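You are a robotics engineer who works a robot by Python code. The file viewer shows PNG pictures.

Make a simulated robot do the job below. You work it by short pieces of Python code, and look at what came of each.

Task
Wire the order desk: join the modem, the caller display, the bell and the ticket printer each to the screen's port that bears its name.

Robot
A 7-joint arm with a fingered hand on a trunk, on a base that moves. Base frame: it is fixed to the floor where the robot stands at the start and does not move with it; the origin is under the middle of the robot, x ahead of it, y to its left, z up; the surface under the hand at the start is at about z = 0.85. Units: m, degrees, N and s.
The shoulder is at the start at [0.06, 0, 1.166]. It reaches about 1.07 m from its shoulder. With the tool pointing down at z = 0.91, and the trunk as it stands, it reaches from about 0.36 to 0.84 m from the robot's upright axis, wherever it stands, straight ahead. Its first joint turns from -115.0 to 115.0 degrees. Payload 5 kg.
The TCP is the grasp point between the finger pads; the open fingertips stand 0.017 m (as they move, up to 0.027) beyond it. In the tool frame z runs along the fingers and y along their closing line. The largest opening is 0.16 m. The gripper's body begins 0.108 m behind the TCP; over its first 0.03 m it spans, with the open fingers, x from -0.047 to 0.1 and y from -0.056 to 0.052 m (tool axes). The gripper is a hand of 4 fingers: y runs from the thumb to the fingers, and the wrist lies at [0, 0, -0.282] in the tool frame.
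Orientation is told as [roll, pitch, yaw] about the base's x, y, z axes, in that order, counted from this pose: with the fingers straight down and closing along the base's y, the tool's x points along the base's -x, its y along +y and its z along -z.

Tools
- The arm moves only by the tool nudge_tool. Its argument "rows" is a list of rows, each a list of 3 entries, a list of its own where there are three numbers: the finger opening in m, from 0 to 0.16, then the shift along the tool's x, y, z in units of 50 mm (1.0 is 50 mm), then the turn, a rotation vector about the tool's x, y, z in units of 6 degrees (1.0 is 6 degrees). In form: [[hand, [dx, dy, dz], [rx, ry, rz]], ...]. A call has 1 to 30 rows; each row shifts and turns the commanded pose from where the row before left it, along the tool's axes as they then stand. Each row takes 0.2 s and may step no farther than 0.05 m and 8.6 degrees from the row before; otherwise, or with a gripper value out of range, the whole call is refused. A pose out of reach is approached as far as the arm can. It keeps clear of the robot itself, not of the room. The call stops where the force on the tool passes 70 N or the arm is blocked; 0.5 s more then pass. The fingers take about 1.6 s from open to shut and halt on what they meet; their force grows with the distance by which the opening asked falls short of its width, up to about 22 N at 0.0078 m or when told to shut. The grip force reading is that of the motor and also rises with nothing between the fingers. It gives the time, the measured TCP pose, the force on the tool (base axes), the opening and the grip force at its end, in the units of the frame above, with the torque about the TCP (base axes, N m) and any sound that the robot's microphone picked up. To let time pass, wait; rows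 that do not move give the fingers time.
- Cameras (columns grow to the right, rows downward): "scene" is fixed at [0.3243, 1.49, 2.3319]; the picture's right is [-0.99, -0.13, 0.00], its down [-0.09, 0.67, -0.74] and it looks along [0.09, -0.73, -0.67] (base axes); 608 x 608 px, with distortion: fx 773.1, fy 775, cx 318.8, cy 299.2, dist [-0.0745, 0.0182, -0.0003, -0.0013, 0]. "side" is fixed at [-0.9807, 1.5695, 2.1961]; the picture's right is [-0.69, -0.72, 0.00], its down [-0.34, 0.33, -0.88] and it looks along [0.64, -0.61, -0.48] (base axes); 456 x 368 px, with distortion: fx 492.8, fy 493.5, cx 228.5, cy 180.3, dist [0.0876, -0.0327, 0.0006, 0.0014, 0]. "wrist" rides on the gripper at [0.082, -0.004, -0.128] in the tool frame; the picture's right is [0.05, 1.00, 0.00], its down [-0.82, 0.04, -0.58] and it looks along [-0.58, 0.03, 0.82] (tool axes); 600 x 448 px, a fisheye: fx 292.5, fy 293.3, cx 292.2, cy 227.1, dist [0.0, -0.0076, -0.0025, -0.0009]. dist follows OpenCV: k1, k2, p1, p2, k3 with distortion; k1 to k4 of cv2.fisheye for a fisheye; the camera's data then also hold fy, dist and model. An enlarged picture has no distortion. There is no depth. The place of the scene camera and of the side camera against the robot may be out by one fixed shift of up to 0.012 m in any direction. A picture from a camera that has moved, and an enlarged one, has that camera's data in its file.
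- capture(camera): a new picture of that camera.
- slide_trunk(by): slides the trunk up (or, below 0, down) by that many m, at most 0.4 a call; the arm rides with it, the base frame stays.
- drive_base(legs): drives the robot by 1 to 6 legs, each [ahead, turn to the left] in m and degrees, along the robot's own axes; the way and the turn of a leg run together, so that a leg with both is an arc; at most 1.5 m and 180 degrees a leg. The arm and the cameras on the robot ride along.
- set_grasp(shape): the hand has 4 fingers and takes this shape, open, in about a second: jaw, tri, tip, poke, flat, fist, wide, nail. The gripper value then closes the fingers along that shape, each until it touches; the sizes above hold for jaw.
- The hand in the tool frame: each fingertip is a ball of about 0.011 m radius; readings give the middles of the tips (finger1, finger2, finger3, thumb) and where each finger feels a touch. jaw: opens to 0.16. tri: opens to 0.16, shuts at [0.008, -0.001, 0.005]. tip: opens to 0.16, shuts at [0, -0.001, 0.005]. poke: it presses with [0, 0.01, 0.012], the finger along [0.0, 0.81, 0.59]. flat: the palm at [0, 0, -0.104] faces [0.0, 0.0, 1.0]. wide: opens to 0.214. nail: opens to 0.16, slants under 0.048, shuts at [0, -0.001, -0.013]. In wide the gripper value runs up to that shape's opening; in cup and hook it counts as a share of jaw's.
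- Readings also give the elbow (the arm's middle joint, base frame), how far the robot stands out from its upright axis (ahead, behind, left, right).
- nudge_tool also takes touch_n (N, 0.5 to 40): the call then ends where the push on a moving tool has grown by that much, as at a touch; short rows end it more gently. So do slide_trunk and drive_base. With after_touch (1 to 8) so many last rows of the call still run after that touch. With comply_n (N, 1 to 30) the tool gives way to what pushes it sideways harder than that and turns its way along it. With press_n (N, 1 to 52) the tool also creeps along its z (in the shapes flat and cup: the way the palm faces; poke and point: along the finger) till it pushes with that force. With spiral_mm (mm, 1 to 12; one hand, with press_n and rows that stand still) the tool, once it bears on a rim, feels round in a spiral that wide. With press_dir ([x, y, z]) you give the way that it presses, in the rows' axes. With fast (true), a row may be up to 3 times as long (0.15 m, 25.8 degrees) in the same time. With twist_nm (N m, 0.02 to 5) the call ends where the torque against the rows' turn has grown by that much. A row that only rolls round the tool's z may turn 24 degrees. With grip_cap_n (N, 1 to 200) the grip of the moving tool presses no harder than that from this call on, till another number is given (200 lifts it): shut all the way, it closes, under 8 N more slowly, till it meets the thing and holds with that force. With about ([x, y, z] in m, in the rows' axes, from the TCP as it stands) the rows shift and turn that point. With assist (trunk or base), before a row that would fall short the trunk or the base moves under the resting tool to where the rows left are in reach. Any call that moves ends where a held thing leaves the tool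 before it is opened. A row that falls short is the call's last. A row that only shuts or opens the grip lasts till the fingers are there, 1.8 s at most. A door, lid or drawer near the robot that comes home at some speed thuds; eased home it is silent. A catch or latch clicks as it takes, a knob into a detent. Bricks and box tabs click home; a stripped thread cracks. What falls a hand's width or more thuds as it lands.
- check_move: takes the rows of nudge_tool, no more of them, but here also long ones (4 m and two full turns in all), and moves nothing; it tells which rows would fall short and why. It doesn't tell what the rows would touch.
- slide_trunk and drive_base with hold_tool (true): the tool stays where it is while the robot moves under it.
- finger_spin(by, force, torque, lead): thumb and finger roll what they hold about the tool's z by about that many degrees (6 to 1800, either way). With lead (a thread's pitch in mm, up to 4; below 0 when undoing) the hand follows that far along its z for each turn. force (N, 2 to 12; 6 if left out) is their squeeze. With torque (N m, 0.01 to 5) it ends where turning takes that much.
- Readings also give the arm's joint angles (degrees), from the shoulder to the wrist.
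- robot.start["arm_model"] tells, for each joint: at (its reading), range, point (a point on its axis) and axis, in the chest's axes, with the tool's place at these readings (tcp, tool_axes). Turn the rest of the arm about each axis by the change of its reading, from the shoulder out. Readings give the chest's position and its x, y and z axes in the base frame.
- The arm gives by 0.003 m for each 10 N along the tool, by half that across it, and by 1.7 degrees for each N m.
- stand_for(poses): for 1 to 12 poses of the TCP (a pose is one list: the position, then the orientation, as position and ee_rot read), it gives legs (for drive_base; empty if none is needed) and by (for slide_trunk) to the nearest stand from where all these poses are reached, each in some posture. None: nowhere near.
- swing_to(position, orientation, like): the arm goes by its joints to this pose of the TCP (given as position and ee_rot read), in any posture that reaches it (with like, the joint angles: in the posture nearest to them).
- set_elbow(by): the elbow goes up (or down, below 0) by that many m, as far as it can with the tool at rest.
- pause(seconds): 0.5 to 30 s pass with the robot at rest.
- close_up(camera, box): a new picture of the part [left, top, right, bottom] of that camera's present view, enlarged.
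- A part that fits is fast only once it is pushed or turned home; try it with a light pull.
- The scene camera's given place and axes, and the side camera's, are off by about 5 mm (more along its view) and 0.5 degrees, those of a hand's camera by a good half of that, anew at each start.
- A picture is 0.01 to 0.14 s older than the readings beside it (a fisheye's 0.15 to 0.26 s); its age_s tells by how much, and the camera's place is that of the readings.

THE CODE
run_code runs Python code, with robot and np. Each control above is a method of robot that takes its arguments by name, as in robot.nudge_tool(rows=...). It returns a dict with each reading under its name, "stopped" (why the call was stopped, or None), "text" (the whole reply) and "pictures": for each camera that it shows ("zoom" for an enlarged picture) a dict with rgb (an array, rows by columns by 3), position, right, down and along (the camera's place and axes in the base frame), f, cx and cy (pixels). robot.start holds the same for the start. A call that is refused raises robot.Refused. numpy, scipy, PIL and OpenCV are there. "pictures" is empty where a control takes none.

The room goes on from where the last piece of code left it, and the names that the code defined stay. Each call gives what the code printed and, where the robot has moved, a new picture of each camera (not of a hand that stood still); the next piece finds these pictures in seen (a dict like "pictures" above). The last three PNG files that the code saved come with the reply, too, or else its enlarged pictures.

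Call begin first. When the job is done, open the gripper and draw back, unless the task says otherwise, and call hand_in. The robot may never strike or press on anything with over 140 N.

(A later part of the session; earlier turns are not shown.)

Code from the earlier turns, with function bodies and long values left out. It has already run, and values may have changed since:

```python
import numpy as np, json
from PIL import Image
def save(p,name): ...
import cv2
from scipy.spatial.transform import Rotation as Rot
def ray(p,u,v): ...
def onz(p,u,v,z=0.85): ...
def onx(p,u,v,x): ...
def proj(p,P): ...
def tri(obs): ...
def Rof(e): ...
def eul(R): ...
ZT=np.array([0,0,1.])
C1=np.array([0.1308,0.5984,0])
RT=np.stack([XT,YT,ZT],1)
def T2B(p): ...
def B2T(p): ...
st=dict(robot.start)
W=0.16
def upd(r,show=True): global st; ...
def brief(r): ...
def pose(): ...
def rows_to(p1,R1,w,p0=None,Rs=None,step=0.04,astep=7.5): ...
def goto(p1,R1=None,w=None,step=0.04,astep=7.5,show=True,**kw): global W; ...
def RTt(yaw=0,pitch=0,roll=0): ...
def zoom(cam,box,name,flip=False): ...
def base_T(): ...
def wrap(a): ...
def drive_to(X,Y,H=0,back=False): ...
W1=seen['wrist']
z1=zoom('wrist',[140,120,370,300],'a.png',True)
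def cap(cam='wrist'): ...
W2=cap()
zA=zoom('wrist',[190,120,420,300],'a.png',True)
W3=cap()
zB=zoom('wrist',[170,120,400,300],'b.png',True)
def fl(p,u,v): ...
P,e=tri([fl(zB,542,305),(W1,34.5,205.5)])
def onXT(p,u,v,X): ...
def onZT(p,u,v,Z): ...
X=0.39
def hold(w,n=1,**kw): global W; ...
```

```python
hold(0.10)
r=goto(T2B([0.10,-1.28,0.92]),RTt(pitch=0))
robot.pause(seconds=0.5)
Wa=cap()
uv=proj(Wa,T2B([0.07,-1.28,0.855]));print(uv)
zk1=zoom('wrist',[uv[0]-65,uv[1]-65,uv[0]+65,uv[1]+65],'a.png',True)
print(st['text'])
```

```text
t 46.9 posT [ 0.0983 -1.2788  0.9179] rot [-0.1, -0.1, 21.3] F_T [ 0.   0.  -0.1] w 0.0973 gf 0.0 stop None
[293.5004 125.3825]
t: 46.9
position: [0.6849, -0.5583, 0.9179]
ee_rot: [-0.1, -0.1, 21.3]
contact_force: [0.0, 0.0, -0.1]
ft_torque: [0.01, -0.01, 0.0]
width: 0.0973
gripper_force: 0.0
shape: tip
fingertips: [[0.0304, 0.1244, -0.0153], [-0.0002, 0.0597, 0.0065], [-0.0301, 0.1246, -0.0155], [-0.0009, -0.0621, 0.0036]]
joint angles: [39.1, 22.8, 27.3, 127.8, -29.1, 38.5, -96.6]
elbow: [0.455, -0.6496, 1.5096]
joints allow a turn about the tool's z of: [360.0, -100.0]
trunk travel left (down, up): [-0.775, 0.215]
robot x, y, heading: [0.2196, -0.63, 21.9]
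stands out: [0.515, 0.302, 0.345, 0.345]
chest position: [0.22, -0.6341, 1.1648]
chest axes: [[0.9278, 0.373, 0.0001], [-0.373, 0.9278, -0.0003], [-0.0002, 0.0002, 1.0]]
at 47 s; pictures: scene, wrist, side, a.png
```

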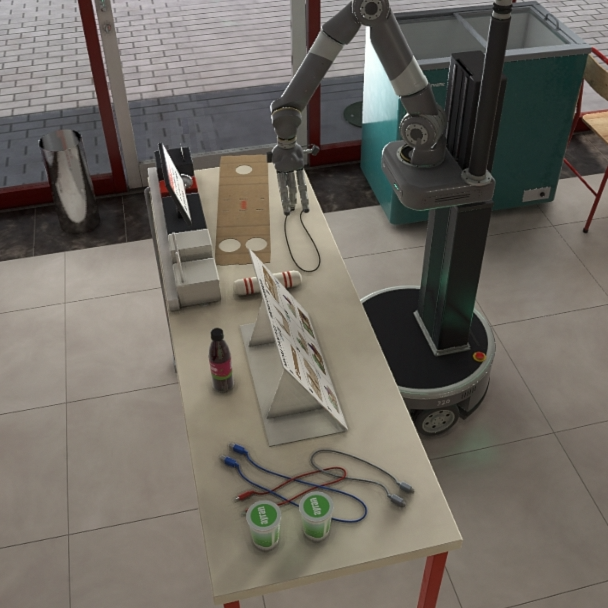

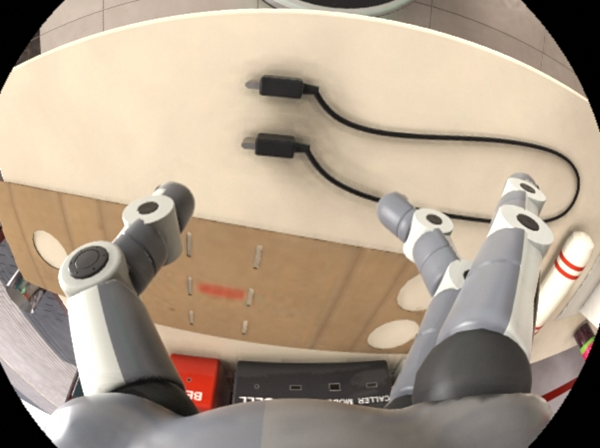

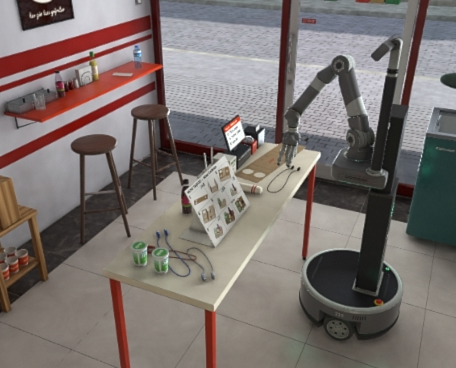

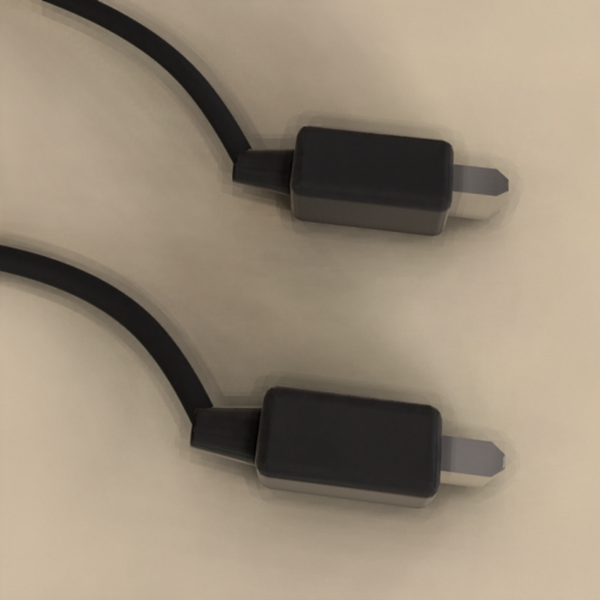

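```python
PORT=dict(sC=[0.374,-1.1612,0.889],sM=[0.374,-1.211,0.889],sP=[0.374,-1.261,0.889],sB=[0.374,-1.311,0.889],B=[0.374,-1.401,0.889],P=[0.374,-1.519,0.889],C=[0.374,-1.066,0.889],M=[0.374,-0.950,0.889])
PORT={k:np.array(v) for k,v in PORT.items()}
def zoom_at(Wp,PT,half=50,cam='wrist'):
    uv=proj(Wp,T2B(PT)); h,w=Wp['rgb'].shape[:2]
    u=int(round(np.clip(uv[0],half,w-half))); v=int(round(np.clip(uv[1],half,h-half)))
    return robot.close_up(camera=cam,box=[u-half,v-half,u+half,v+half])['pictures']['zoom']
def projN(p,PB):
    c=(PB-p['position'])@np.stack([p['right'],p['down'],p['along']],1)
    return np.stack([p['cx']+p['f']*c[...,0]/c[...,2],p['cy']+p['f']*c[...,1]/c[...,2]],-1)
def rectify(p,PT,hw=0.02,hh=0.015,s=0.0001):
    ys=PT[1]+hw-np.arange(int(round(2*hw/s))+1)*s; zs=PT[2]+hh-np.arange(int(round(2*hh/s))+1)*s
    Y,Z=np.meshgrid(ys,zs); G=np.stack([np.full_like(Y,PT[0]),Y,Z],-1)
    uv=projN(p,C1+G@RT.T).astype(np.float32)
    return cv2.remap(np.asarray(p['rgb']).astype(np.uint8),uv[...,0],uv[...,1],cv2.INTER_CUBIC),G
hold(0.15)
CAL=[]
poses=[((0.30,-1.235,0.92),0,-30,0),((0.25,-1.20,0.94),-25,-20,0),((0.27,-1.27,0.94),25,-20,0),((0.30,-1.235,0.93),0,-48,0),((0.28,-1.235,0.95),0,-25,18),((0.28,-1.235,0.95),0,-35,-18),((0.2,-1.235,0.98),0,-10,0),((0.30,-1.235,0.92),0,-8,0)]
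goto(T2B([0.15,-1.25,0.98]),RTt(pitch=-15))
for p,yaw,pit,rol in poses:
    r=goto(T2B(p),RTt(yaw,pit,rol))
    if r['stopped']: break
    upd(robot.pause(seconds=0.6),False)
    Wp=cap(); d={'st':dict(st),'W':Wp}
    for k in ['sC','sM','sP','sB']: d[k]=zoom_at(Wp,PORT[k])
    CAL.append(d)
    pp,R=pose()
    print('   cam in tool',R.T@(Wp['position']-pp),R.T@Wp['along'],R.T@Wp['right'],st['joint angles'])
Image.fromarray(np.vstack([np.hstack([cv2.resize(rectify(d[k],PORT[k])[0],None,fx=.5,fy=.5,interpolation=cv2.INTER_AREA) for k in ['sC','sM','sP','sB']]) for d in CAL])).save('a.png')
```

```text
t 49.6 posT [ 0.1512 -1.2498  0.9797] rot [0.2, -14.7, 20.6] F_T [0.5176 0.2283 1.1   ] w 0.1516 gf 0.1 stop None
t 51.0 posT [ 0.2996 -1.2346  0.9212] rot [-0.2, -29.9, 21.4] F_T [0.0723 0.1865 0.7   ] w 0.1516 gf 0.1 stop None
   cam in tool [ 0.0815 -0.0039 -0.1258] [-0.5752  0.0277  0.8175] [0.0499 0.9988 0.0013] [15.4, 30.2, 9.3, 118.9, -28.9, 1.8, -70.4]
t 52.8 posT [ 0.2511 -1.201   0.9405] rot [0.4, -20.2, -4.2] F_T [0.999  0.3633 0.    ] w 0.1516 gf 0.0 stop None
   cam in tool [ 0.0816 -0.0046 -0.1267] [-0.578   0.0301  0.8155] [0.0526 0.9986 0.0003] [-8.4, 25.5, -7.9, 118.5, -22.9, 22.0, -52.2]
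t 55.1 posT [ 0.2683 -1.2709  0.9388] rot [0.2, -19.8, 46.4] F_T [0.8905 0.0836 0.5   ] w 0.1516 gf 0.0 stop None
   cam in tool [ 0.0814 -0.0035 -0.127 ] [-0.5762  0.0273  0.8168] [0.05   0.9988 0.0018] [45.3, 34.5, 36.0, 111.5, -22.5, 28.7, -125.6]
t 57.4 posT [ 0.2985 -1.2355  0.9292] rot [-0.8, -48.2, 21.7] F_T [-0.0571  0.1294 -0.1   ] w 0.1516 gf 0.0 stop None
   cam in tool [ 0.0813 -0.0042 -0.1278] [-0.577   0.0294  0.8161] [0.0519 0.9987 0.0006] [26.9, 32.6, 20.1, 130.6, 10.4, -33.6, -97.4]
t 59.2 posT [ 0.282  -1.2347  0.9499] rot [18.1, -25.2, 20.8] F_T [-0.4147  0.5899  0.5   ] w 0.1516 gf 0.1 stop None
   cam in tool [ 0.0821 -0.004  -0.1285] [-0.5762  0.0333  0.8167] [ 0.0541  0.9985 -0.0025] [58.7, 41.3, 51.0, 113.9, -21.6, 22.8, -105.4]
t 62.3 posT [ 0.2773 -1.2344  0.9524] rot [-17.8, -34.9, 21.2] F_T [ 0.135  -0.4814  0.3   ] w 0.1516 gf 0.0 stop None
   cam in tool [ 0.0819 -0.0035 -0.1273] [-0.5755  0.0296  0.8174] [ 0.0509  0.9987 -0.0003] [-43.6, 34.8, -46.0, 125.4, -8.9, -3.2, -63.1]
t 64.3 posT [ 0.2021 -1.2349  0.9799] rot [0.1, -10.2, 21.2] F_T [-0.4814 -0.135   0.3   ] w 0.1516 gf 0.1 stop None
   cam in tool [ 0.0824 -0.0044 -0.1288] [-0.5784  0.0283  0.8152] [0.0529 0.9986 0.0028] [0.3, 19.0, -8.3, 118.6, -2.3, 38.1, -113.0]
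t 65.9 posT [ 0.2986 -1.2367  0.9213] rot [-0.2, -8.1, 21.3] F_T [-0.9267 -0.1769  0.8   ] w 0.1516 gf 0.0 stop None
   cam in tool [ 0.0819 -0.0043 -0.1282] [-0.5757  0.0303  0.8171] [0.0532 0.9985 0.0005] [1.3, 36.7, -6.6, 99.4, -3.0, 42.0, -112.6]
at 66 s; pictures: scene, wrist, side, a.png
```

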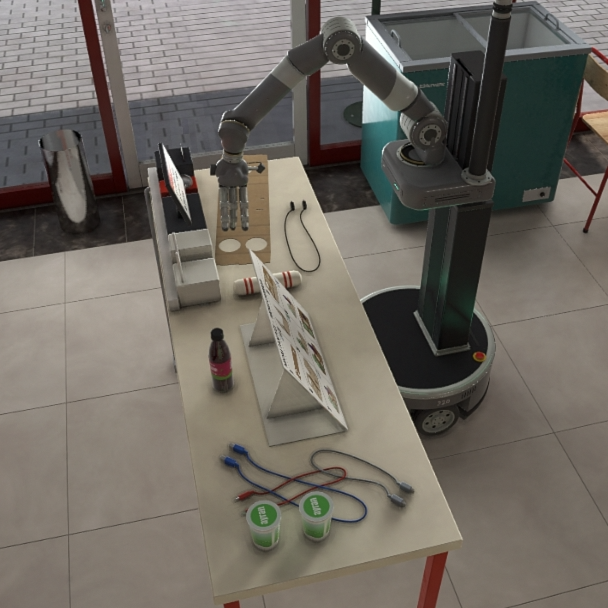

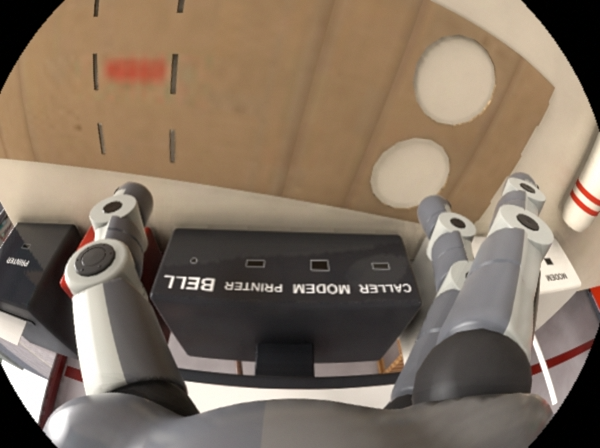

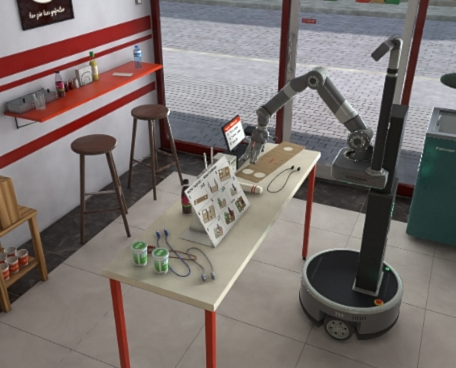

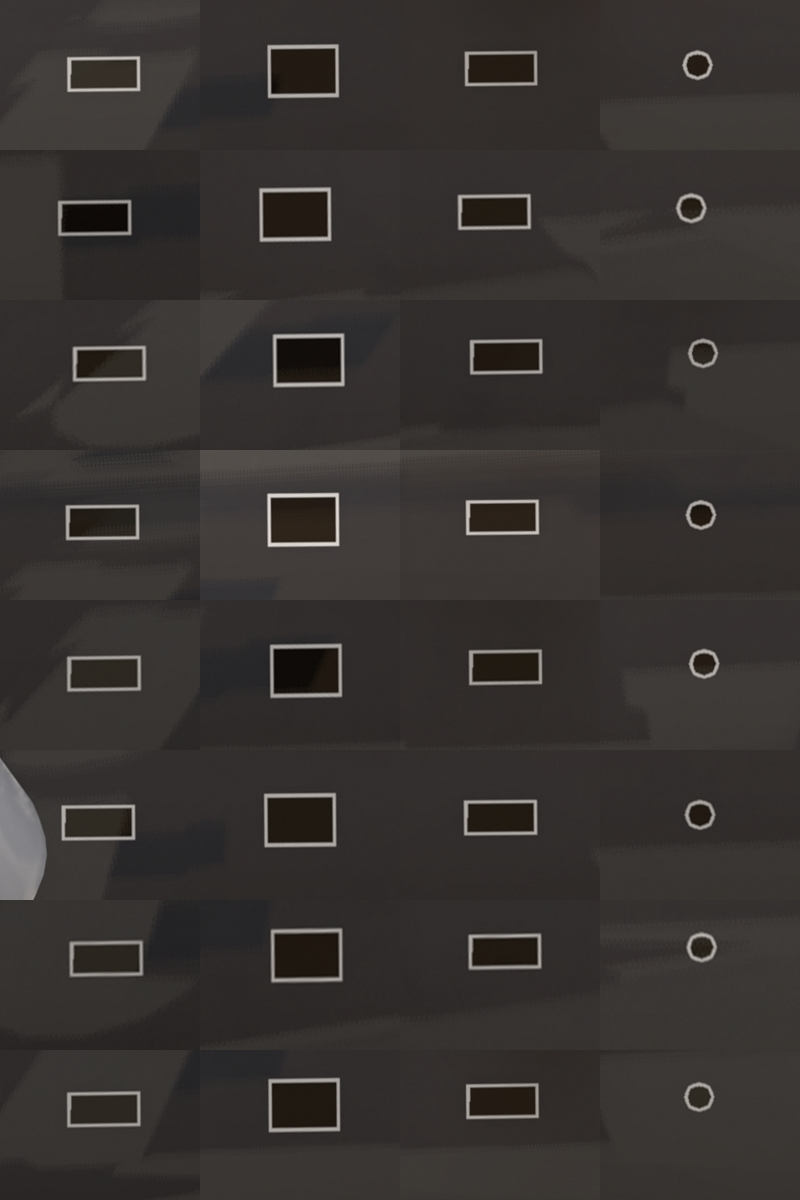

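```python
from scipy.optimize import least_squares
def find_port(p,PT,dark=False,ret=False):
    im,G=rectify(p,PT,hw=0.016,hh=0.012)
    g=im.astype(float).min(2) if not dark else 255-im.astype(float).max(2)
    g=cv2.GaussianBlur(g,(0,0),1.0)
    med=np.median(g); c=g[40:-40,50:-50].max()
    m=(g>med+0.45*(c-med)).astype(np.uint8)
    cs,_=cv2.findContours(m,cv2.RETR_EXTERNAL,cv2.CHAIN_APPROX_NONE)
    best=None
    for c in cs:
        M=cv2.moments(c)
        if M['m00']<1200: continue
        u,v=M['m10']/M['m00'],M['m01']/M['m00']
        dd=np.hypot(u-160,v-120)
        if best is None or dd<best[0]: best=(dd,u,v,cv2.minAreaRect(c))
    _,u,v,rect=best
    P=np.array([PT[0],PT[1]+0.016-u*1e-4,PT[2]+0.012-v*1e-4])
    uv=projN(p,T2B(P))
    return (uv,P,rect) if ret else uv
KS=['sC','sM','sP','sB']
OBS=[]
for i,d in enumerate(CAL):
    for j,k in enumerate(KS):
        uv,P,rect=find_port(d[k],PORT[k],ret=True); OBS.append((i,j,d[k],uv))
        if i==0: print(k,P,rect)
def camR(p):
    M=np.stack([p['right'],p['down'],p['along']],1).astype(float)
    U,_,Vt=np.linalg.svd(M); return U@Vt
def fixcam(p,c):
    R=camR(p); q=dict(p); q['position']=np.array(p['position'])+R@c[:3]
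    R2=R@Rot.from_rotvec(c[3:6]).as_matrix(); q['right'],q['down'],q['along']=R2.T
    return q
def res(x):
    out=[]
    for i,j,p,uv in OBS:
        q=fixcam(p,x[:6]); out+=list((projN(q,T2B(x[6+3*j:9+3*j]))-uv))
    return np.r_[out,x[:3]/0.003*0.5,x[3:6]/0.006*0.5]
x0=np.r_[np.zeros(6),np.concatenate([PORT[k] for k in KS])]
sol=least_squares(res,x0,x_scale=1e-3)
print(sol.x[:3],np.degrees(sol.x[3:6]));print(sol.x[6:].reshape(4,3))
print(np.round(sol.fun[:-6].reshape(8,8),1))
cov=np.linalg.inv(sol.jac.T@sol.jac)*np.mean(sol.fun**2);print(np.sqrt(np.diag(cov))*1000)
```

```text
sC [ 0.374  -1.1619  0.8892] ((166.78994750976562, 117.7769546508789), (69.5923843383789, 145.98915100097656), 89.30130767822266)
sM [ 0.374  -1.2116  0.8898] ((166.0, 112.0), (106.0, 142.0), 90.0)
sP [ 0.374  -1.2612  0.8903] ((161.5583038330078, 106.66177368164062), (69.08209228515625, 144.78868103027344), 89.2838363647461)
sB [ 0.374  -1.3105  0.891 ] ((154.6000213623047, 99.70001220703125), (58.13776397705078, 57.6905517578125), 63.43495178222656)
[0.001  0.0016 0.0061] [0.0892 0.1701 0.0702]
[[ 0.3762 -1.1609  0.8904]
 [ 0.3763 -1.2101  0.8909]
 [ 0.3763 -1.2591  0.8914]
 [ 0.3768 -1.3079  0.8918]]
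[[ 3.3  5.   0.7  5.6 -2.2  5.9 -4.7  5. ]
 [-2.1  1.  -2.3  1.  -1.7  1.6 -1.7  1.4]
 [-2.4  1.  -2.9  0.6 -2.9 -0.  -3.2 -0.2]
 [ 0.8 -4.6  0.5 -4.6  0.8 -4.2  1.3 -3.6]
 [-2.1  2.1 -0.6  2.3  0.3  1.5  1.1  1.2]
 [-0.7  0.5  0.   1.4  1.3  2.4  2.8  3. ]
 [ 0.4 -1.9  1.7 -1.9  2.8 -2.2  3.4 -2.4]
 [ 2.  -3.   2.3 -4.3  2.1 -5.   2.1 -4.6]]
[0.8893 0.7555 0.9791 2.2659 2.5807 2.3075 0.6957 0.6683 0.8002 0.673
 0.5586 0.8029 0.6707 0.5783 0.82   0.6974 0.7171 0.8526]
at 66 s; pictures: none, as the robot has not moved
```

```python
CC=np.array([0.0008,0.0013,0.004,0.0015,0.003,0.0012])
goto(T2B([0.15,-1.3,0.96]),RTt(pitch=0),w=0.03)
goto(T2B([0.06,-1.46,0.90]),RTt(pitch=0),w=0.03)
goto(T2B([0.06,-1.46,0.875]),RTt(pitch=0),w=0.03)
print(st['fingertips'])
r=goto(T2B([0.06,-1.46,0.855]),RTt(pitch=0),step=0.001,touch_n=1.5)
print(r['text'])
r=upd(robot.pause(seconds=0.6)); print(r['fingertips'])
Wt=cap(); zt=zoom('wrist',[200,130,380,270],'a.png',True)
```

```text
t 67.9 posT [ 0.1492 -1.3007  0.9609] rot [-0.1, -0.1, 21.6] F_T [ 0.3729 -0.1446 -0.6   ] w 0.0783 gf 0.1 stop None
t 69.5 posT [ 0.059  -1.4584  0.8985] rot [0.2, 0.3, 20.9] F_T [-0.1656 -0.1503  1.1   ] w 0.0295 gf 0.1 stop None
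t 70.1 posT [ 0.0606 -1.4603  0.8768] rot [-0.2, -0.1, 21.0] F_T [-0.2588 -0.1141 -0.8   ] w 0.0295 gf 0.0 stop None
[[0.0301, 0.1255, -0.0153], [-0.0003, 0.0255, 0.006], [-0.0302, 0.1247, -0.0158], [0.0007, -0.0281, 0.0038]]
t 72.5 posT [ 0.0627 -1.459   0.8688] rot [-0.2, -0.2, 21.0] F_T [-0.1808 -0.4662  0.9   ] w 0.0295 gf 0.1 stop stopped in row 10: the force on the tool changed by as much as was asked; the commanded pose now lies on the row's line, as far along as the tool got
t: 72.5
position: [0.7169, -0.7392, 0.8688]
ee_rot: [-0.2, -0.2, 21.0]
contact_force: [0.0, -0.5, 0.9]
ft_torque: [-0.05, -0.01, -0.01]
width: 0.0295
gripper_force: 0.1
shape: tip
fingertips: [[0.0297, 0.1221, -0.0126], [-0.0003, 0.0255, 0.006], [-0.0302, 0.1247, -0.0158], [0.0007, -0.0281, 0.0038]]
touch: [-, -, -, [0.006, -0.031, 0.0179]]
joint angles: [30.0, 31.6, -9.5, 120.2, 1.8, 33.2, -144.7]
elbow: [0.5081, -0.6493, 1.4744]
joints allow a turn about the tool's z of: [360.0, -70.0]
trunk travel left (down, up): [-0.775, 0.215]
robot x, y, heading: [0.2195, -0.63, 21.9]
stands out: [0.486, 0.302, 0.345, 0.365]
chest position: [0.2197, -0.6337, 1.1664]
chest axes: [[0.9278, 0.373, 0.0], [-0.373, 0.9278, 0.0], [0.0001, 0.0, 1.0]]
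stopped in row 10: the force on the tool changed by as much as was asked; the commanded pose now lies on the row's line, as far along as the tool got
t 73.1 posT [ 0.0627 -1.459   0.8688] rot [-0.2, -0.2, 21.0] F_T [-0.1712  0.3882  0.6   ] w 0.0292 gf 0.0 stop None
[[0.0297, 0.1221, -0.0126], [-0.0003, 0.0255, 0.006], [-0.0302, 0.1247, -0.0158], [0.0007, -0.0281, 0.0038]]
at 73 s; pictures: scene, wrist, side, a.png
```

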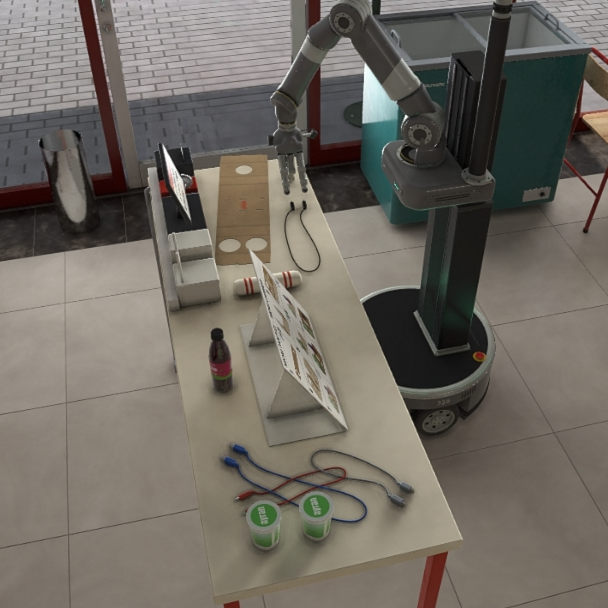

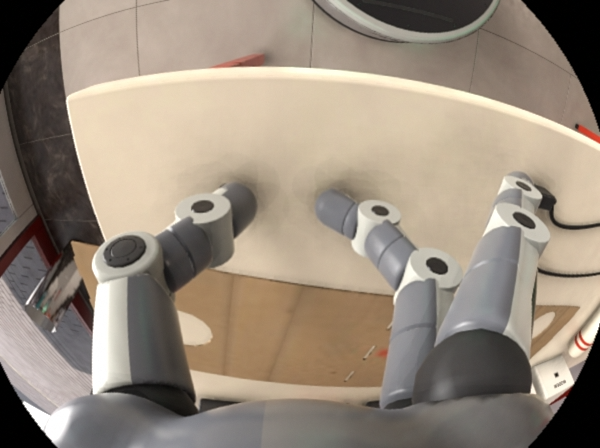

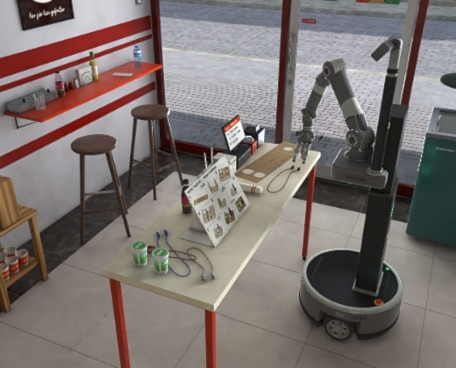

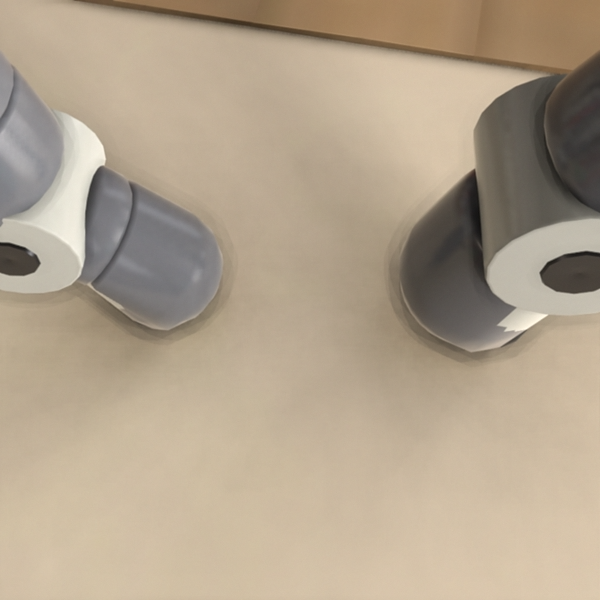

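```python
ZT0=0.851
goto(T2B([0.06,-1.46,0.92]),RTt(pitch=0),w=0.12)
goto(T2B([0.075,-1.275,0.91]),RTt(pitch=-32))
upd(robot.pause(seconds=0.6))
Wb=cap()
zk2=zoom_at(Wb,[0.075,-1.28,0.86]); save(zk2,'a.png'); 
def sv(p,name,flip=True):
    im=np.asarray(p['rgb']).astype(np.uint8); Image.fromarray(im[::-1,::-1] if flip else im).save(name)
sv(zk2,'a.png')
print(st['joint angles'])
```

```text
t 74.0 posT [ 0.0588 -1.4611  0.9197] rot [-0.1, 0.2, 21.5] F_T [-0.5023  0.0876  0.8   ] w 0.1101 gf 0.0 stop None
t 75.8 posT [ 0.0723 -1.3247  0.9124] rot [0.3, -23.7, 21.2] F_T [ 0.7877 -0.7346  0.5   ] w 0.1201 gf 0.0 stop None
t 76.4 posT [ 0.0724 -1.3245  0.9124] rot [0.3, -23.7, 21.2] F_T [-0.2074  0.295   0.3   ] w 0.1201 gf 0.0 stop None
[72.0, 20.2, 44.4, 146.7, 44.2, -3.0, -164.4]
at 76 s; pictures: scene, wrist, side, a.png
```

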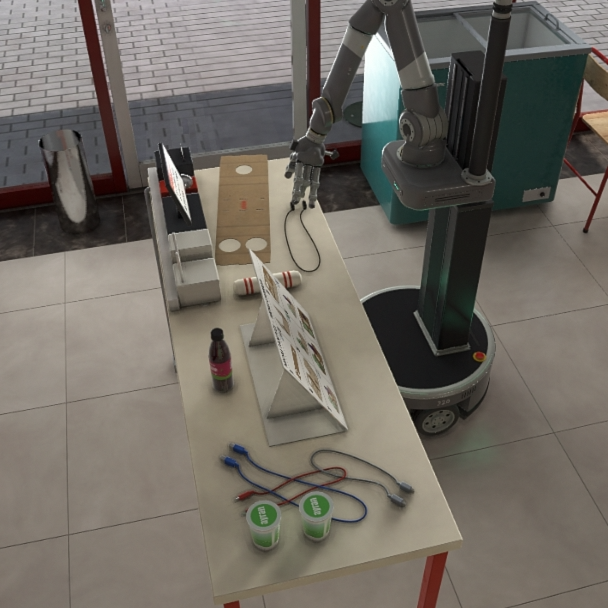

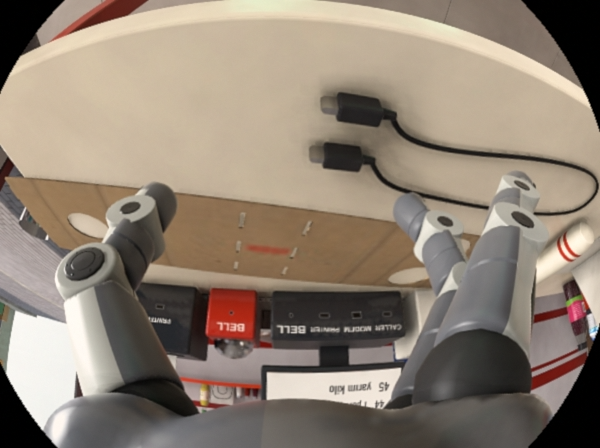

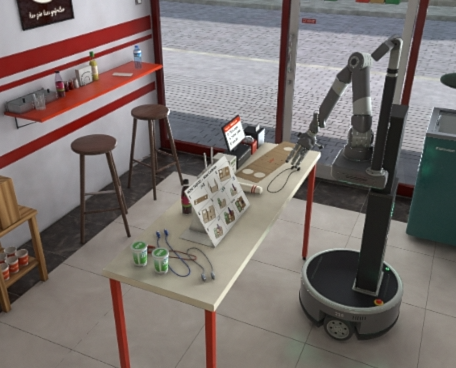

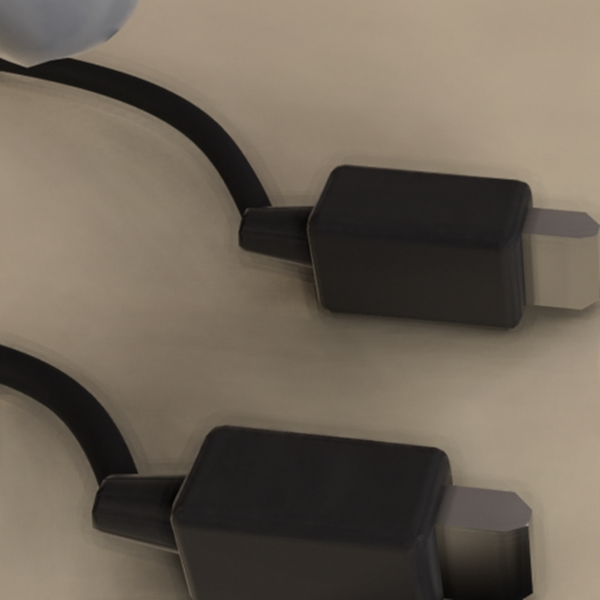

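```python
def goto(p1,R1=None,w=None,step=0.04,astep=7.5,show=True,p0=None,Rs=None,**kw):
    global W
    if w is not None: W=w
    if R1 is None: R1=pose()[1]
    p1=np.array(p1,float)
    rows=rows_to(p1,R1,W,p0=p0,Rs=Rs,step=step,astep=astep)
    for i in range(0,len(rows),30):
        r=upd(robot.nudge_tool(rows=rows[i:i+30],**kw),False)
        if r['stopped'] or 'short' in r['text']: break
    if show: brief(r)
    e=np.linalg.norm(pose()[0]-p1); ea=np.degrees(Rot.from_matrix(pose()[1].T@R1).magnitude())
    r['miss']=bool(e>0.005 or ea>2)
    if r['miss'] and not r['stopped']: print('  !! MISS',round(e,4),round(ea,1),r['text'].split('\n')[-1],r['joint angles'])
    return r
def F(p): return fixcam(p,CC)
def uvf(u,v): return np.array([599-u,599-v],float)
def res(x):
    X,Y,yaw,L,Wd,H,Lt,z0=x[:8]
    a=np.array([np.cos(yaw),np.sin(yaw),0]); n=np.array([-a[1],a[0],0]) # n = far side (+X_t)
    o=np.array([X,Y,z0])
    def Pt(l,s,h): return T2B(o+a*l+n*s+ZT*h)
    out=[]
    for p,pts,off in [(zk1,[((-L,H/2,Wd),(297,125)),((0,H/2,Wd),(455,139)),((0,-H/2,Wd),(451,208)),((-L,-H/2,Wd),(292,194)),((-L,-H/2,0),(291,218)),((0,-H/2,0),(445,236)),((Lt,0,Wd/2+.005),(509,184))],x[8:10]),
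                  (zk2,[((-L,H/2,Wd),(337,164)),((0,H/2,Wd),(531,180)),((0,-H/2,Wd),(517,247)),((-L,-H/2,Wd),(309,230)),((-L,-H/2,0),(320,312)),((0,-H/2,0),(519,329)),((Lt,0,Wd/2+.005),(599,225))],x[10:12])]:
        for q,uv in pts: out+=list(projN(F(p),Pt(*q))-uvf(*uv)+off)
    return np.r_[out,x[8:12]/3,(z0-ZT0)/0.0005]
sol=least_squares(res,[0.09,-1.29,-np.pi/2,0.025,0.016,0.012,0.009,0.851,0,0,0,0],x_scale=[1e-3]*8+[1]*4)
print(sol.x,np.round(sol.fun,1))
```

```text
[ 0.0849 -1.3022 -1.6137  0.0252  0.0137  0.0116  0.0091  0.851  -2.7033
  3.2004  2.9643 -3.389 ] [-2.5  0.3  2.   0.2 -0.5 -1.  -0.3  0.2 -2.  -2.5  2.2  1.   1.3  1.5
  1.6 -0.2 -2.5  0.7  1.1  0.8  1.8  0.4  0.1  1.3 -1.8  1.5 -0.8 -4.
 -0.9  1.1  1.  -1.1  0.1]
at 76 s; pictures: none, as the robot has not moved
```

```python
for uv in [(262,386),(443,405),(436,499),(256,476),(297,125),(455,139),(451,208),(292,194)]:
    print(onZT(F(zk1),*uvf(*uv),ZT0+0.015))
goto(T2B([0.066,-1.34,0.91]),RTt(yaw=-2.5),w=0.08)
hold(0.08,2); print(st['fingertips'],st['width'])
goto(T2B([0.0655,-1.34,0.888]),RTt(yaw=-2.5))
upd(robot.pause(seconds=0.6))
Wb=cap(); z=zoom_at(Wb,[0.075,-1.29,0.86],70); sv(z,'a.png')
```

```text
[ 0.0522 -1.2744  0.866 ]
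[ 0.0511 -1.3004  0.866 ]
[ 0.0392 -1.2993  0.866 ]
[ 0.0407 -1.2745  0.866 ]
[ 0.0918 -1.2773  0.866 ]
[ 0.0908 -1.3031  0.866 ]
[ 0.0794 -1.3022  0.866 ]
[ 0.0803 -1.2771  0.866 ]
t 78.4 posT [ 0.0656 -1.3377  0.9106] rot [0.1, 0.0, 19.0] F_T [ 0.5803 -0.4396 -0.2   ] w 0.0799 gf 0.1 stop None
[[0.0292, 0.1254, -0.0144], [0.0, 0.0502, 0.0072], [-0.0298, 0.1229, -0.014], [-0.0003, -0.0536, 0.005]] 0.0799
t 79.5 posT [ 0.0658 -1.3411  0.8872] rot [0.1, 0.0, 18.3] F_T [-0.078  0.352 -0.1  ] w 0.0799 gf 0.1 stop None
t 80.1 posT [ 0.0663 -1.3412  0.887 ] rot [0.1, 0.0, 18.3] F_T [ 0.7668 -0.5119  0.5   ] w 0.0799 gf 0.1 stop None
at 80 s; pictures: scene, wrist, side, a.png
```

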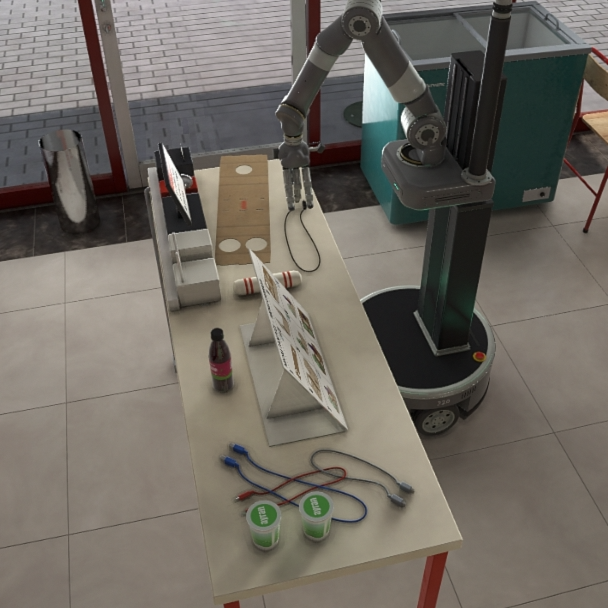

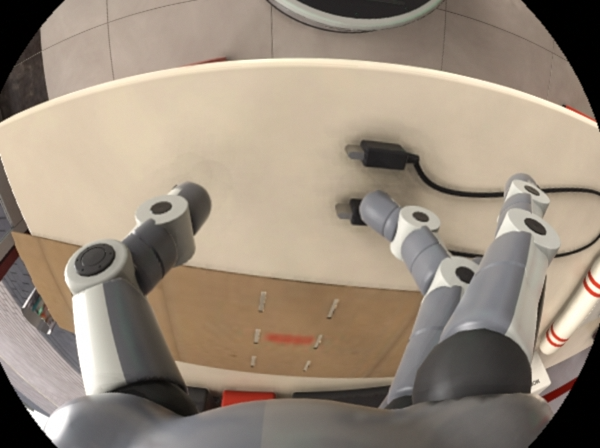

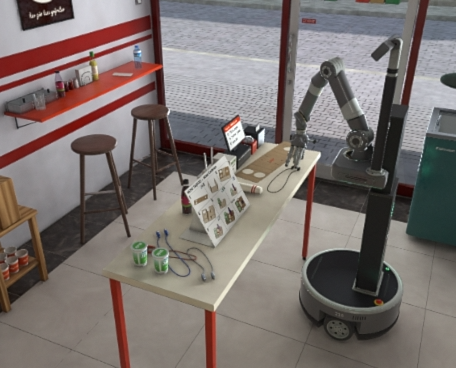

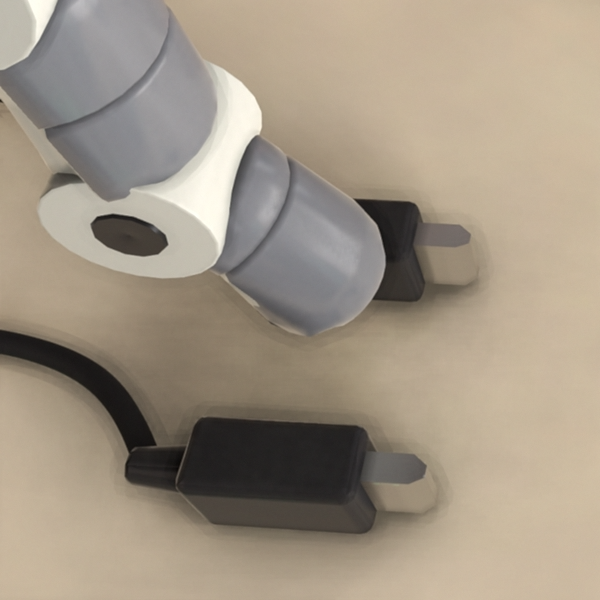

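```python
def rel(ds,w=None,step=0.01,show=True,**kw):
    global W
    if w is not None: W=w
    ds=np.array(ds,float).reshape(-1,3); R=pose()[1]; rows=[]
    for d in ds:
        n=int(max(1,np.ceil(np.linalg.norm(d)/step-1e-6)))
        rows+=[[float(W),(R.T@RT@d/n/0.05).tolist(),[0,0,0]]]*n
    for i in range(0,len(rows),30):
        r=upd(robot.nudge_tool(rows=rows[i:i+30],**kw),False)
        if r['stopped']: break
    if show: brief(r)
    return r
rel([0,0,-0.016],step=0.004,touch_n=4)
rel([[0.003,0,0],[0.0044,0,0.005],[0.0057,0,0.0038],[0.0065,0,0.002],[0.006,0,0.0]],step=0.002)
upd(robot.pause(seconds=0.5)); Wb=cap(); z=zoom_at(Wb,[0.085,-1.29,0.86],70); sv(z,'a.png')
rel([[0,0,0.02],[0,-0.03,0]])
upd(robot.pause(seconds=0.5)); Wb=cap(); z=zoom_at(Wb,[0.085,-1.29,0.86],70); sv(z,'b.png')
```

```text
t 81.4 posT [ 0.0662 -1.3396  0.8726] rot [0.1, 0.0, 18.3] F_T [-0.0627  0.6679 -0.7   ] w 0.0799 gf 0.1 stop None
t 85.3 posT [ 0.0909 -1.3407  0.8823] rot [0.2, 0.0, 18.4] F_T [-0.8295  1.1798  0.3   ] w 0.0799 gf 0.0 stop None
t 85.9 posT [ 0.0913 -1.341   0.8818] rot [0.1, 0.0, 18.4] F_T [ 0.8962 -0.4549 -0.3   ] w 0.0799 gf 0.1 stop None
t 87.4 posT [ 0.092  -1.3708  0.9029] rot [0.1, 0.0, 18.5] F_T [ 0.2226  0.0209 -0.2   ] w 0.0799 gf 0.1 stop None
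t 87.9 posT [ 0.0919 -1.3709  0.9028] rot [0.1, 0.1, 18.5] F_T [0.7555 0.565  0.3   ] w 0.0799 gf 0.0 stop None
at 88 s; pictures: scene, wrist, side, a.png, b.png
```

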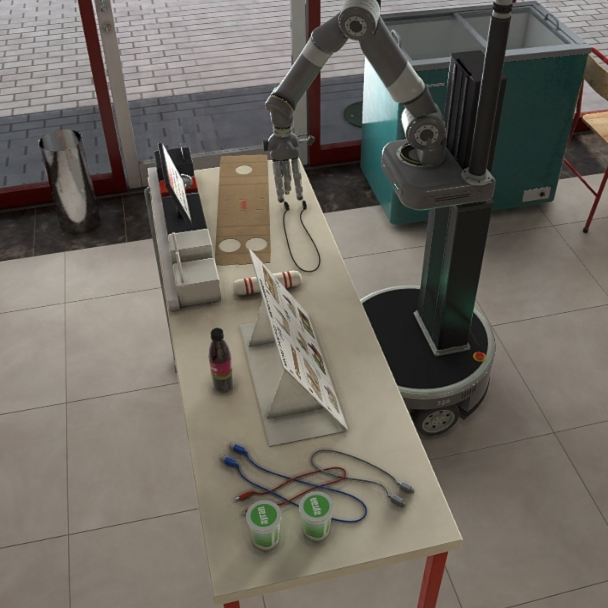

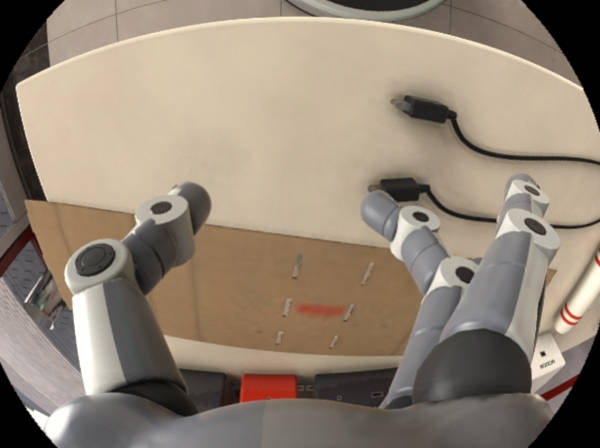

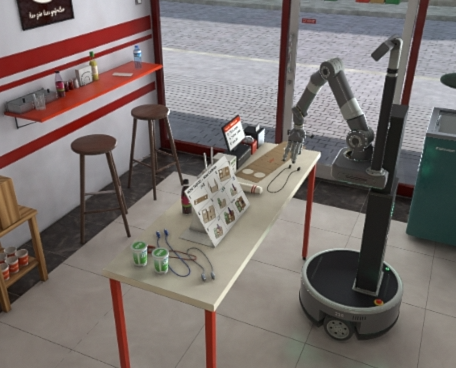

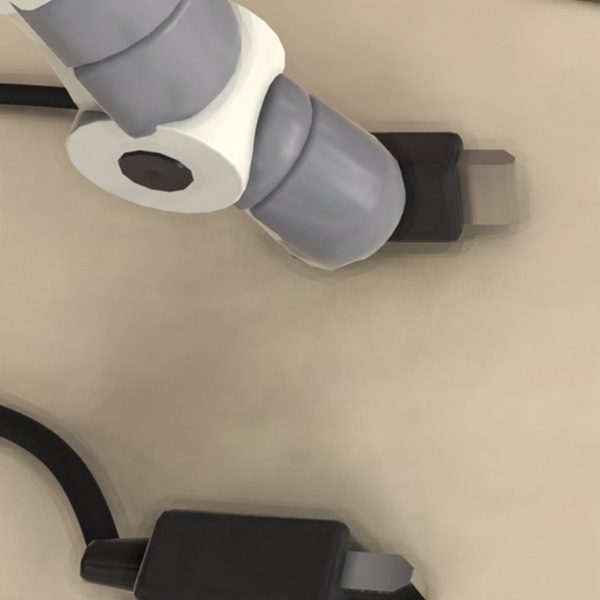

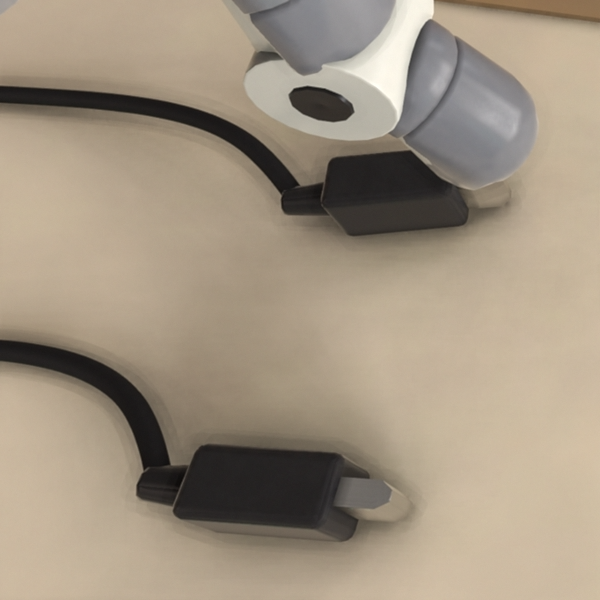

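```python
def look(PT,half=50,name='a.png',wait=0.5):
    if wait: upd(robot.pause(seconds=wait),False)
    Wb=cap(); z=zoom_at(Wb,PT,half); sv(z,name); return z
goto(T2B([0.135,-1.29,0.91]),RTt(yaw=0))
z=look([0.085,-1.28,0.86],70)
```

```text
t 88.9 posT [ 0.1352 -1.2899  0.9116] rot [-0.5, 0.2, 21.1] F_T [0.1294 0.0571 0.1   ] w 0.08 gf 0.0 stop None
at 89 s; pictures: scene, wrist, side, a.png
```

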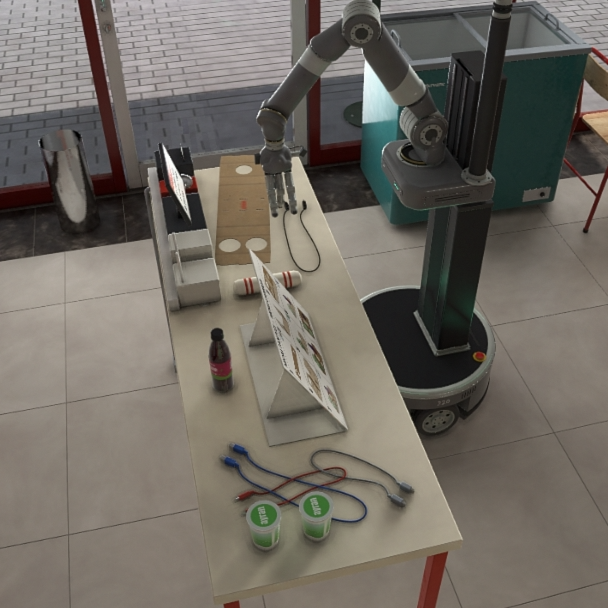

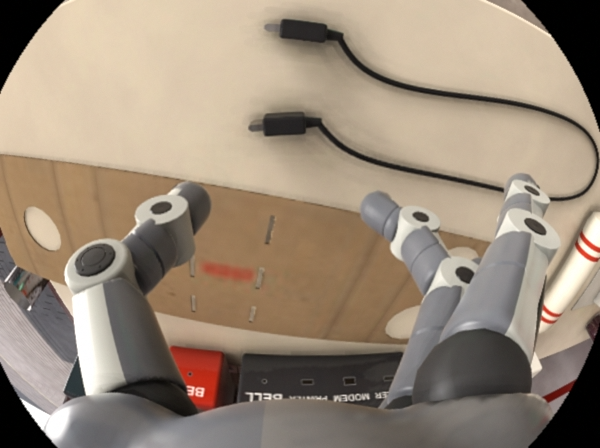

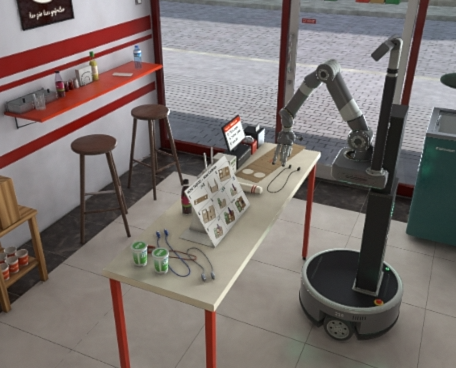

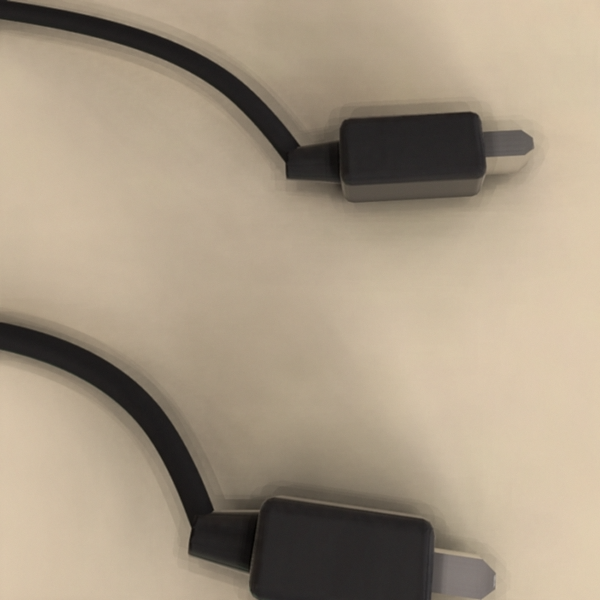

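```python
def plug_from(z,rear,front,h):
    a=onZT(F(z),*uvf(*rear),ZT0+h); b=onZT(F(z),*uvf(*front),ZT0+h)
    c=(a+b)/2; d=b-a; yaw=np.degrees(np.arctan2(d[1],d[0])); print('plug centre',c,'yaw',round(yaw,1),'len',round(np.linalg.norm(d),4)); return c,yaw
c,yaw=plug_from(z,(340,150),(485,142),0.015)
a=np.array([np.cos(np.radians(yaw)),np.sin(np.radians(yaw)),0]); n=np.array([-a[1],a[0],0])
# finger2 centre to c + n*0.020 ; tool y = -a
fc=c+n*0.020-a*0.001; tcp=fc+a*0.051; tcp[2]=0.89
goto(T2B(tcp),RTt(yaw=yaw+90))
tcp[2]=0.872
goto(T2B(tcp),RTt(yaw=yaw+90),step=0.004,touch_n=4)
rel([-n*0.003,-n*0.0044+ZT*0.005,-n*0.0057+ZT*0.0038],step=0.002)
z1=look(c,60,'a.png')
rel([-n*0.0065+ZT*0.001,-n*0.006],step=0.002)
z2=look(c,60,'b.png')
```

```text
plug centre [ 0.1043 -1.2952  0.866 ] yaw -83.9 len 0.0259
t 90.2 posT [ 0.1306 -1.3431  0.8869] rot [0.3, -0.2, 27.4] F_T [ 0.1543  1.2273 -0.1   ] w 0.08 gf 0.1 stop None
t 91.5 posT [ 0.1254 -1.343   0.8722] rot [-0.3, 0.4, 27.5] F_T [ 0.508  -0.6261 -0.1   ] w 0.08 gf 0.1 stop None
t 93.9 posT [ 0.1139 -1.3431  0.8815] rot [-0.2, 0.3, 27.4] F_T [ 0.4204 -1.1284  0.1   ] w 0.08 gf 0.0 stop None
t 96.1 posT [ 0.1012 -1.3455  0.8829] rot [-0.3, 0.3, 27.4] F_T [-0.4605 -0.3577 -0.3   ] w 0.08 gf 0.0 stop None
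at 97 s; pictures: scene, wrist, side, a.png, b.png
```

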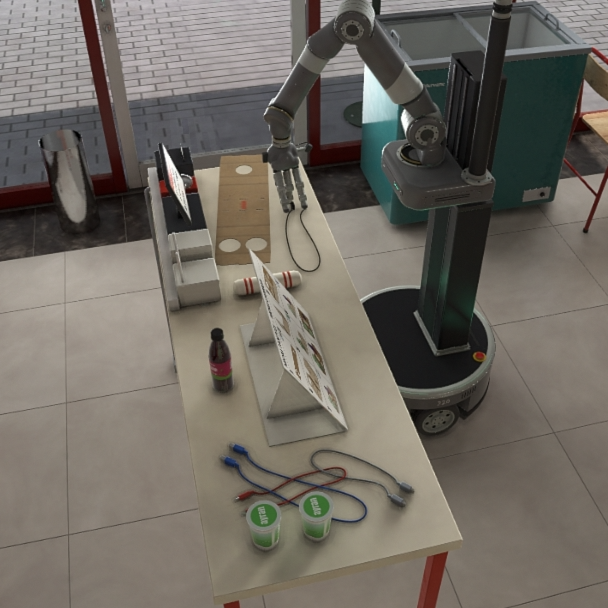

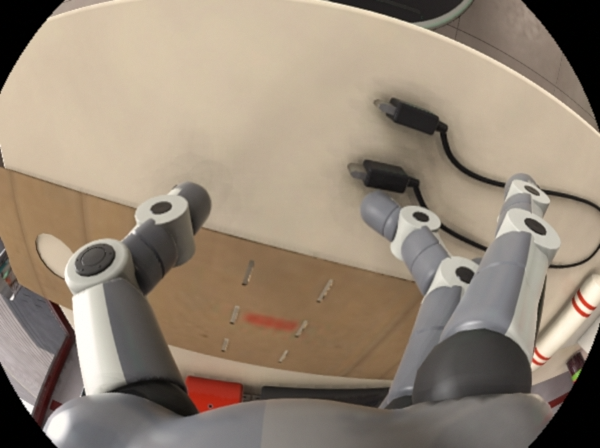

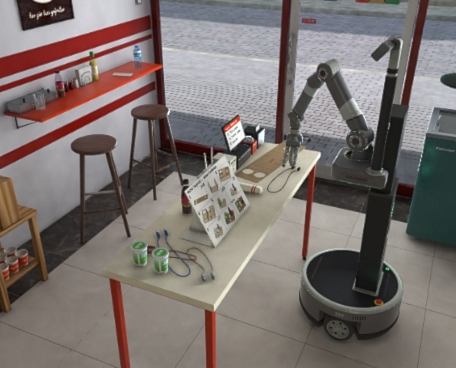

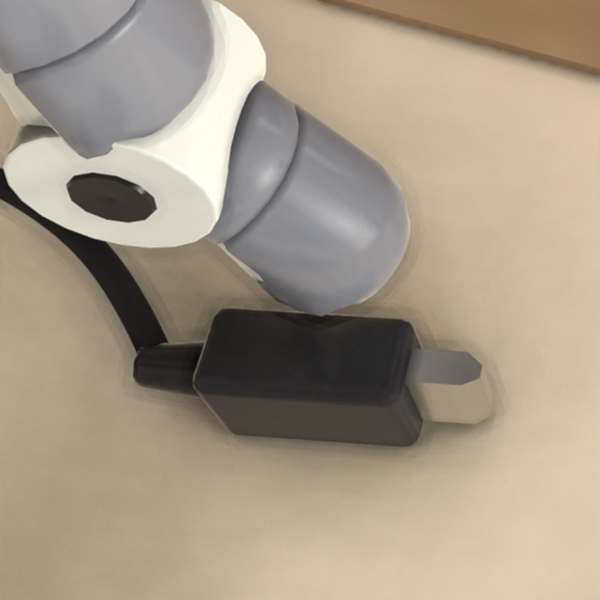

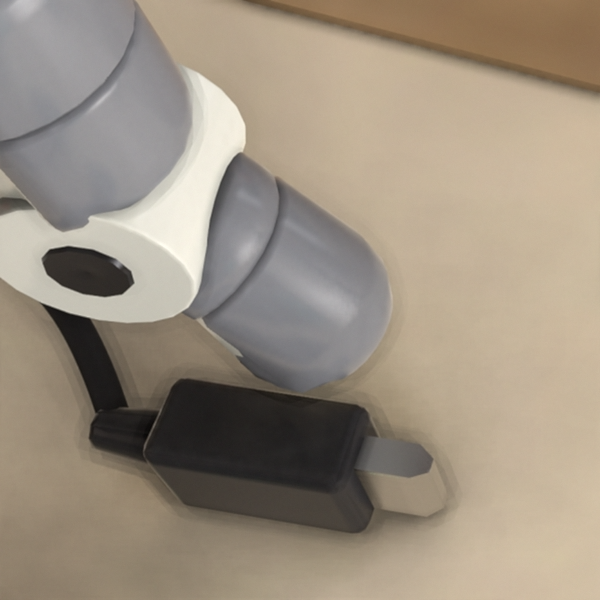

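```python
def chk(p1,R1,p0=None,Rs=None):
    rows=rows_to(np.array(p1,float),R1,W,p0=p0,Rs=Rs,step=0.1,astep=15)
    r=robot.check_move(rows=rows); print(r['text']); return r
rel([0,0,0.04])
chk(T2B([0.09,-1.29,0.90]),RTt(yaw=-85,pitch=-33))
r=goto(T2B([0.09,-1.30,0.905]),RTt(yaw=-85,pitch=-33),w=0.06)
print(st['joint angles'],st['elbow'])
z=look([0.08,-1.295,0.86],50)
```

```text
t 97.9 posT [ 0.1021 -1.3456  0.9229] rot [-0.2, 0.3, 27.4] F_T [0.  0.  0.8] w 0.08 gf 0.0 stop None
every row is in reach
fingertips at the last pose, as now bent (base frame): [[0.779, -0.486, 0.896], [0.728, -0.552, 0.894], [0.8, -0.532, 0.928], [0.634, -0.596, 0.896]]
t 100.9 posT [ 0.0907 -1.2993  0.9028] rot [0.5, -33.3, -64.2] F_T [ 0.3729 -0.1446  0.2   ] w 0.0598 gf 0.1 stop None
[-61.5, 51.3, -64.7, 133.5, 23.6, 27.3, -31.9] [0.3476, -0.3051, 1.3937]
at 101 s; pictures: scene, wrist, side, a.png
```

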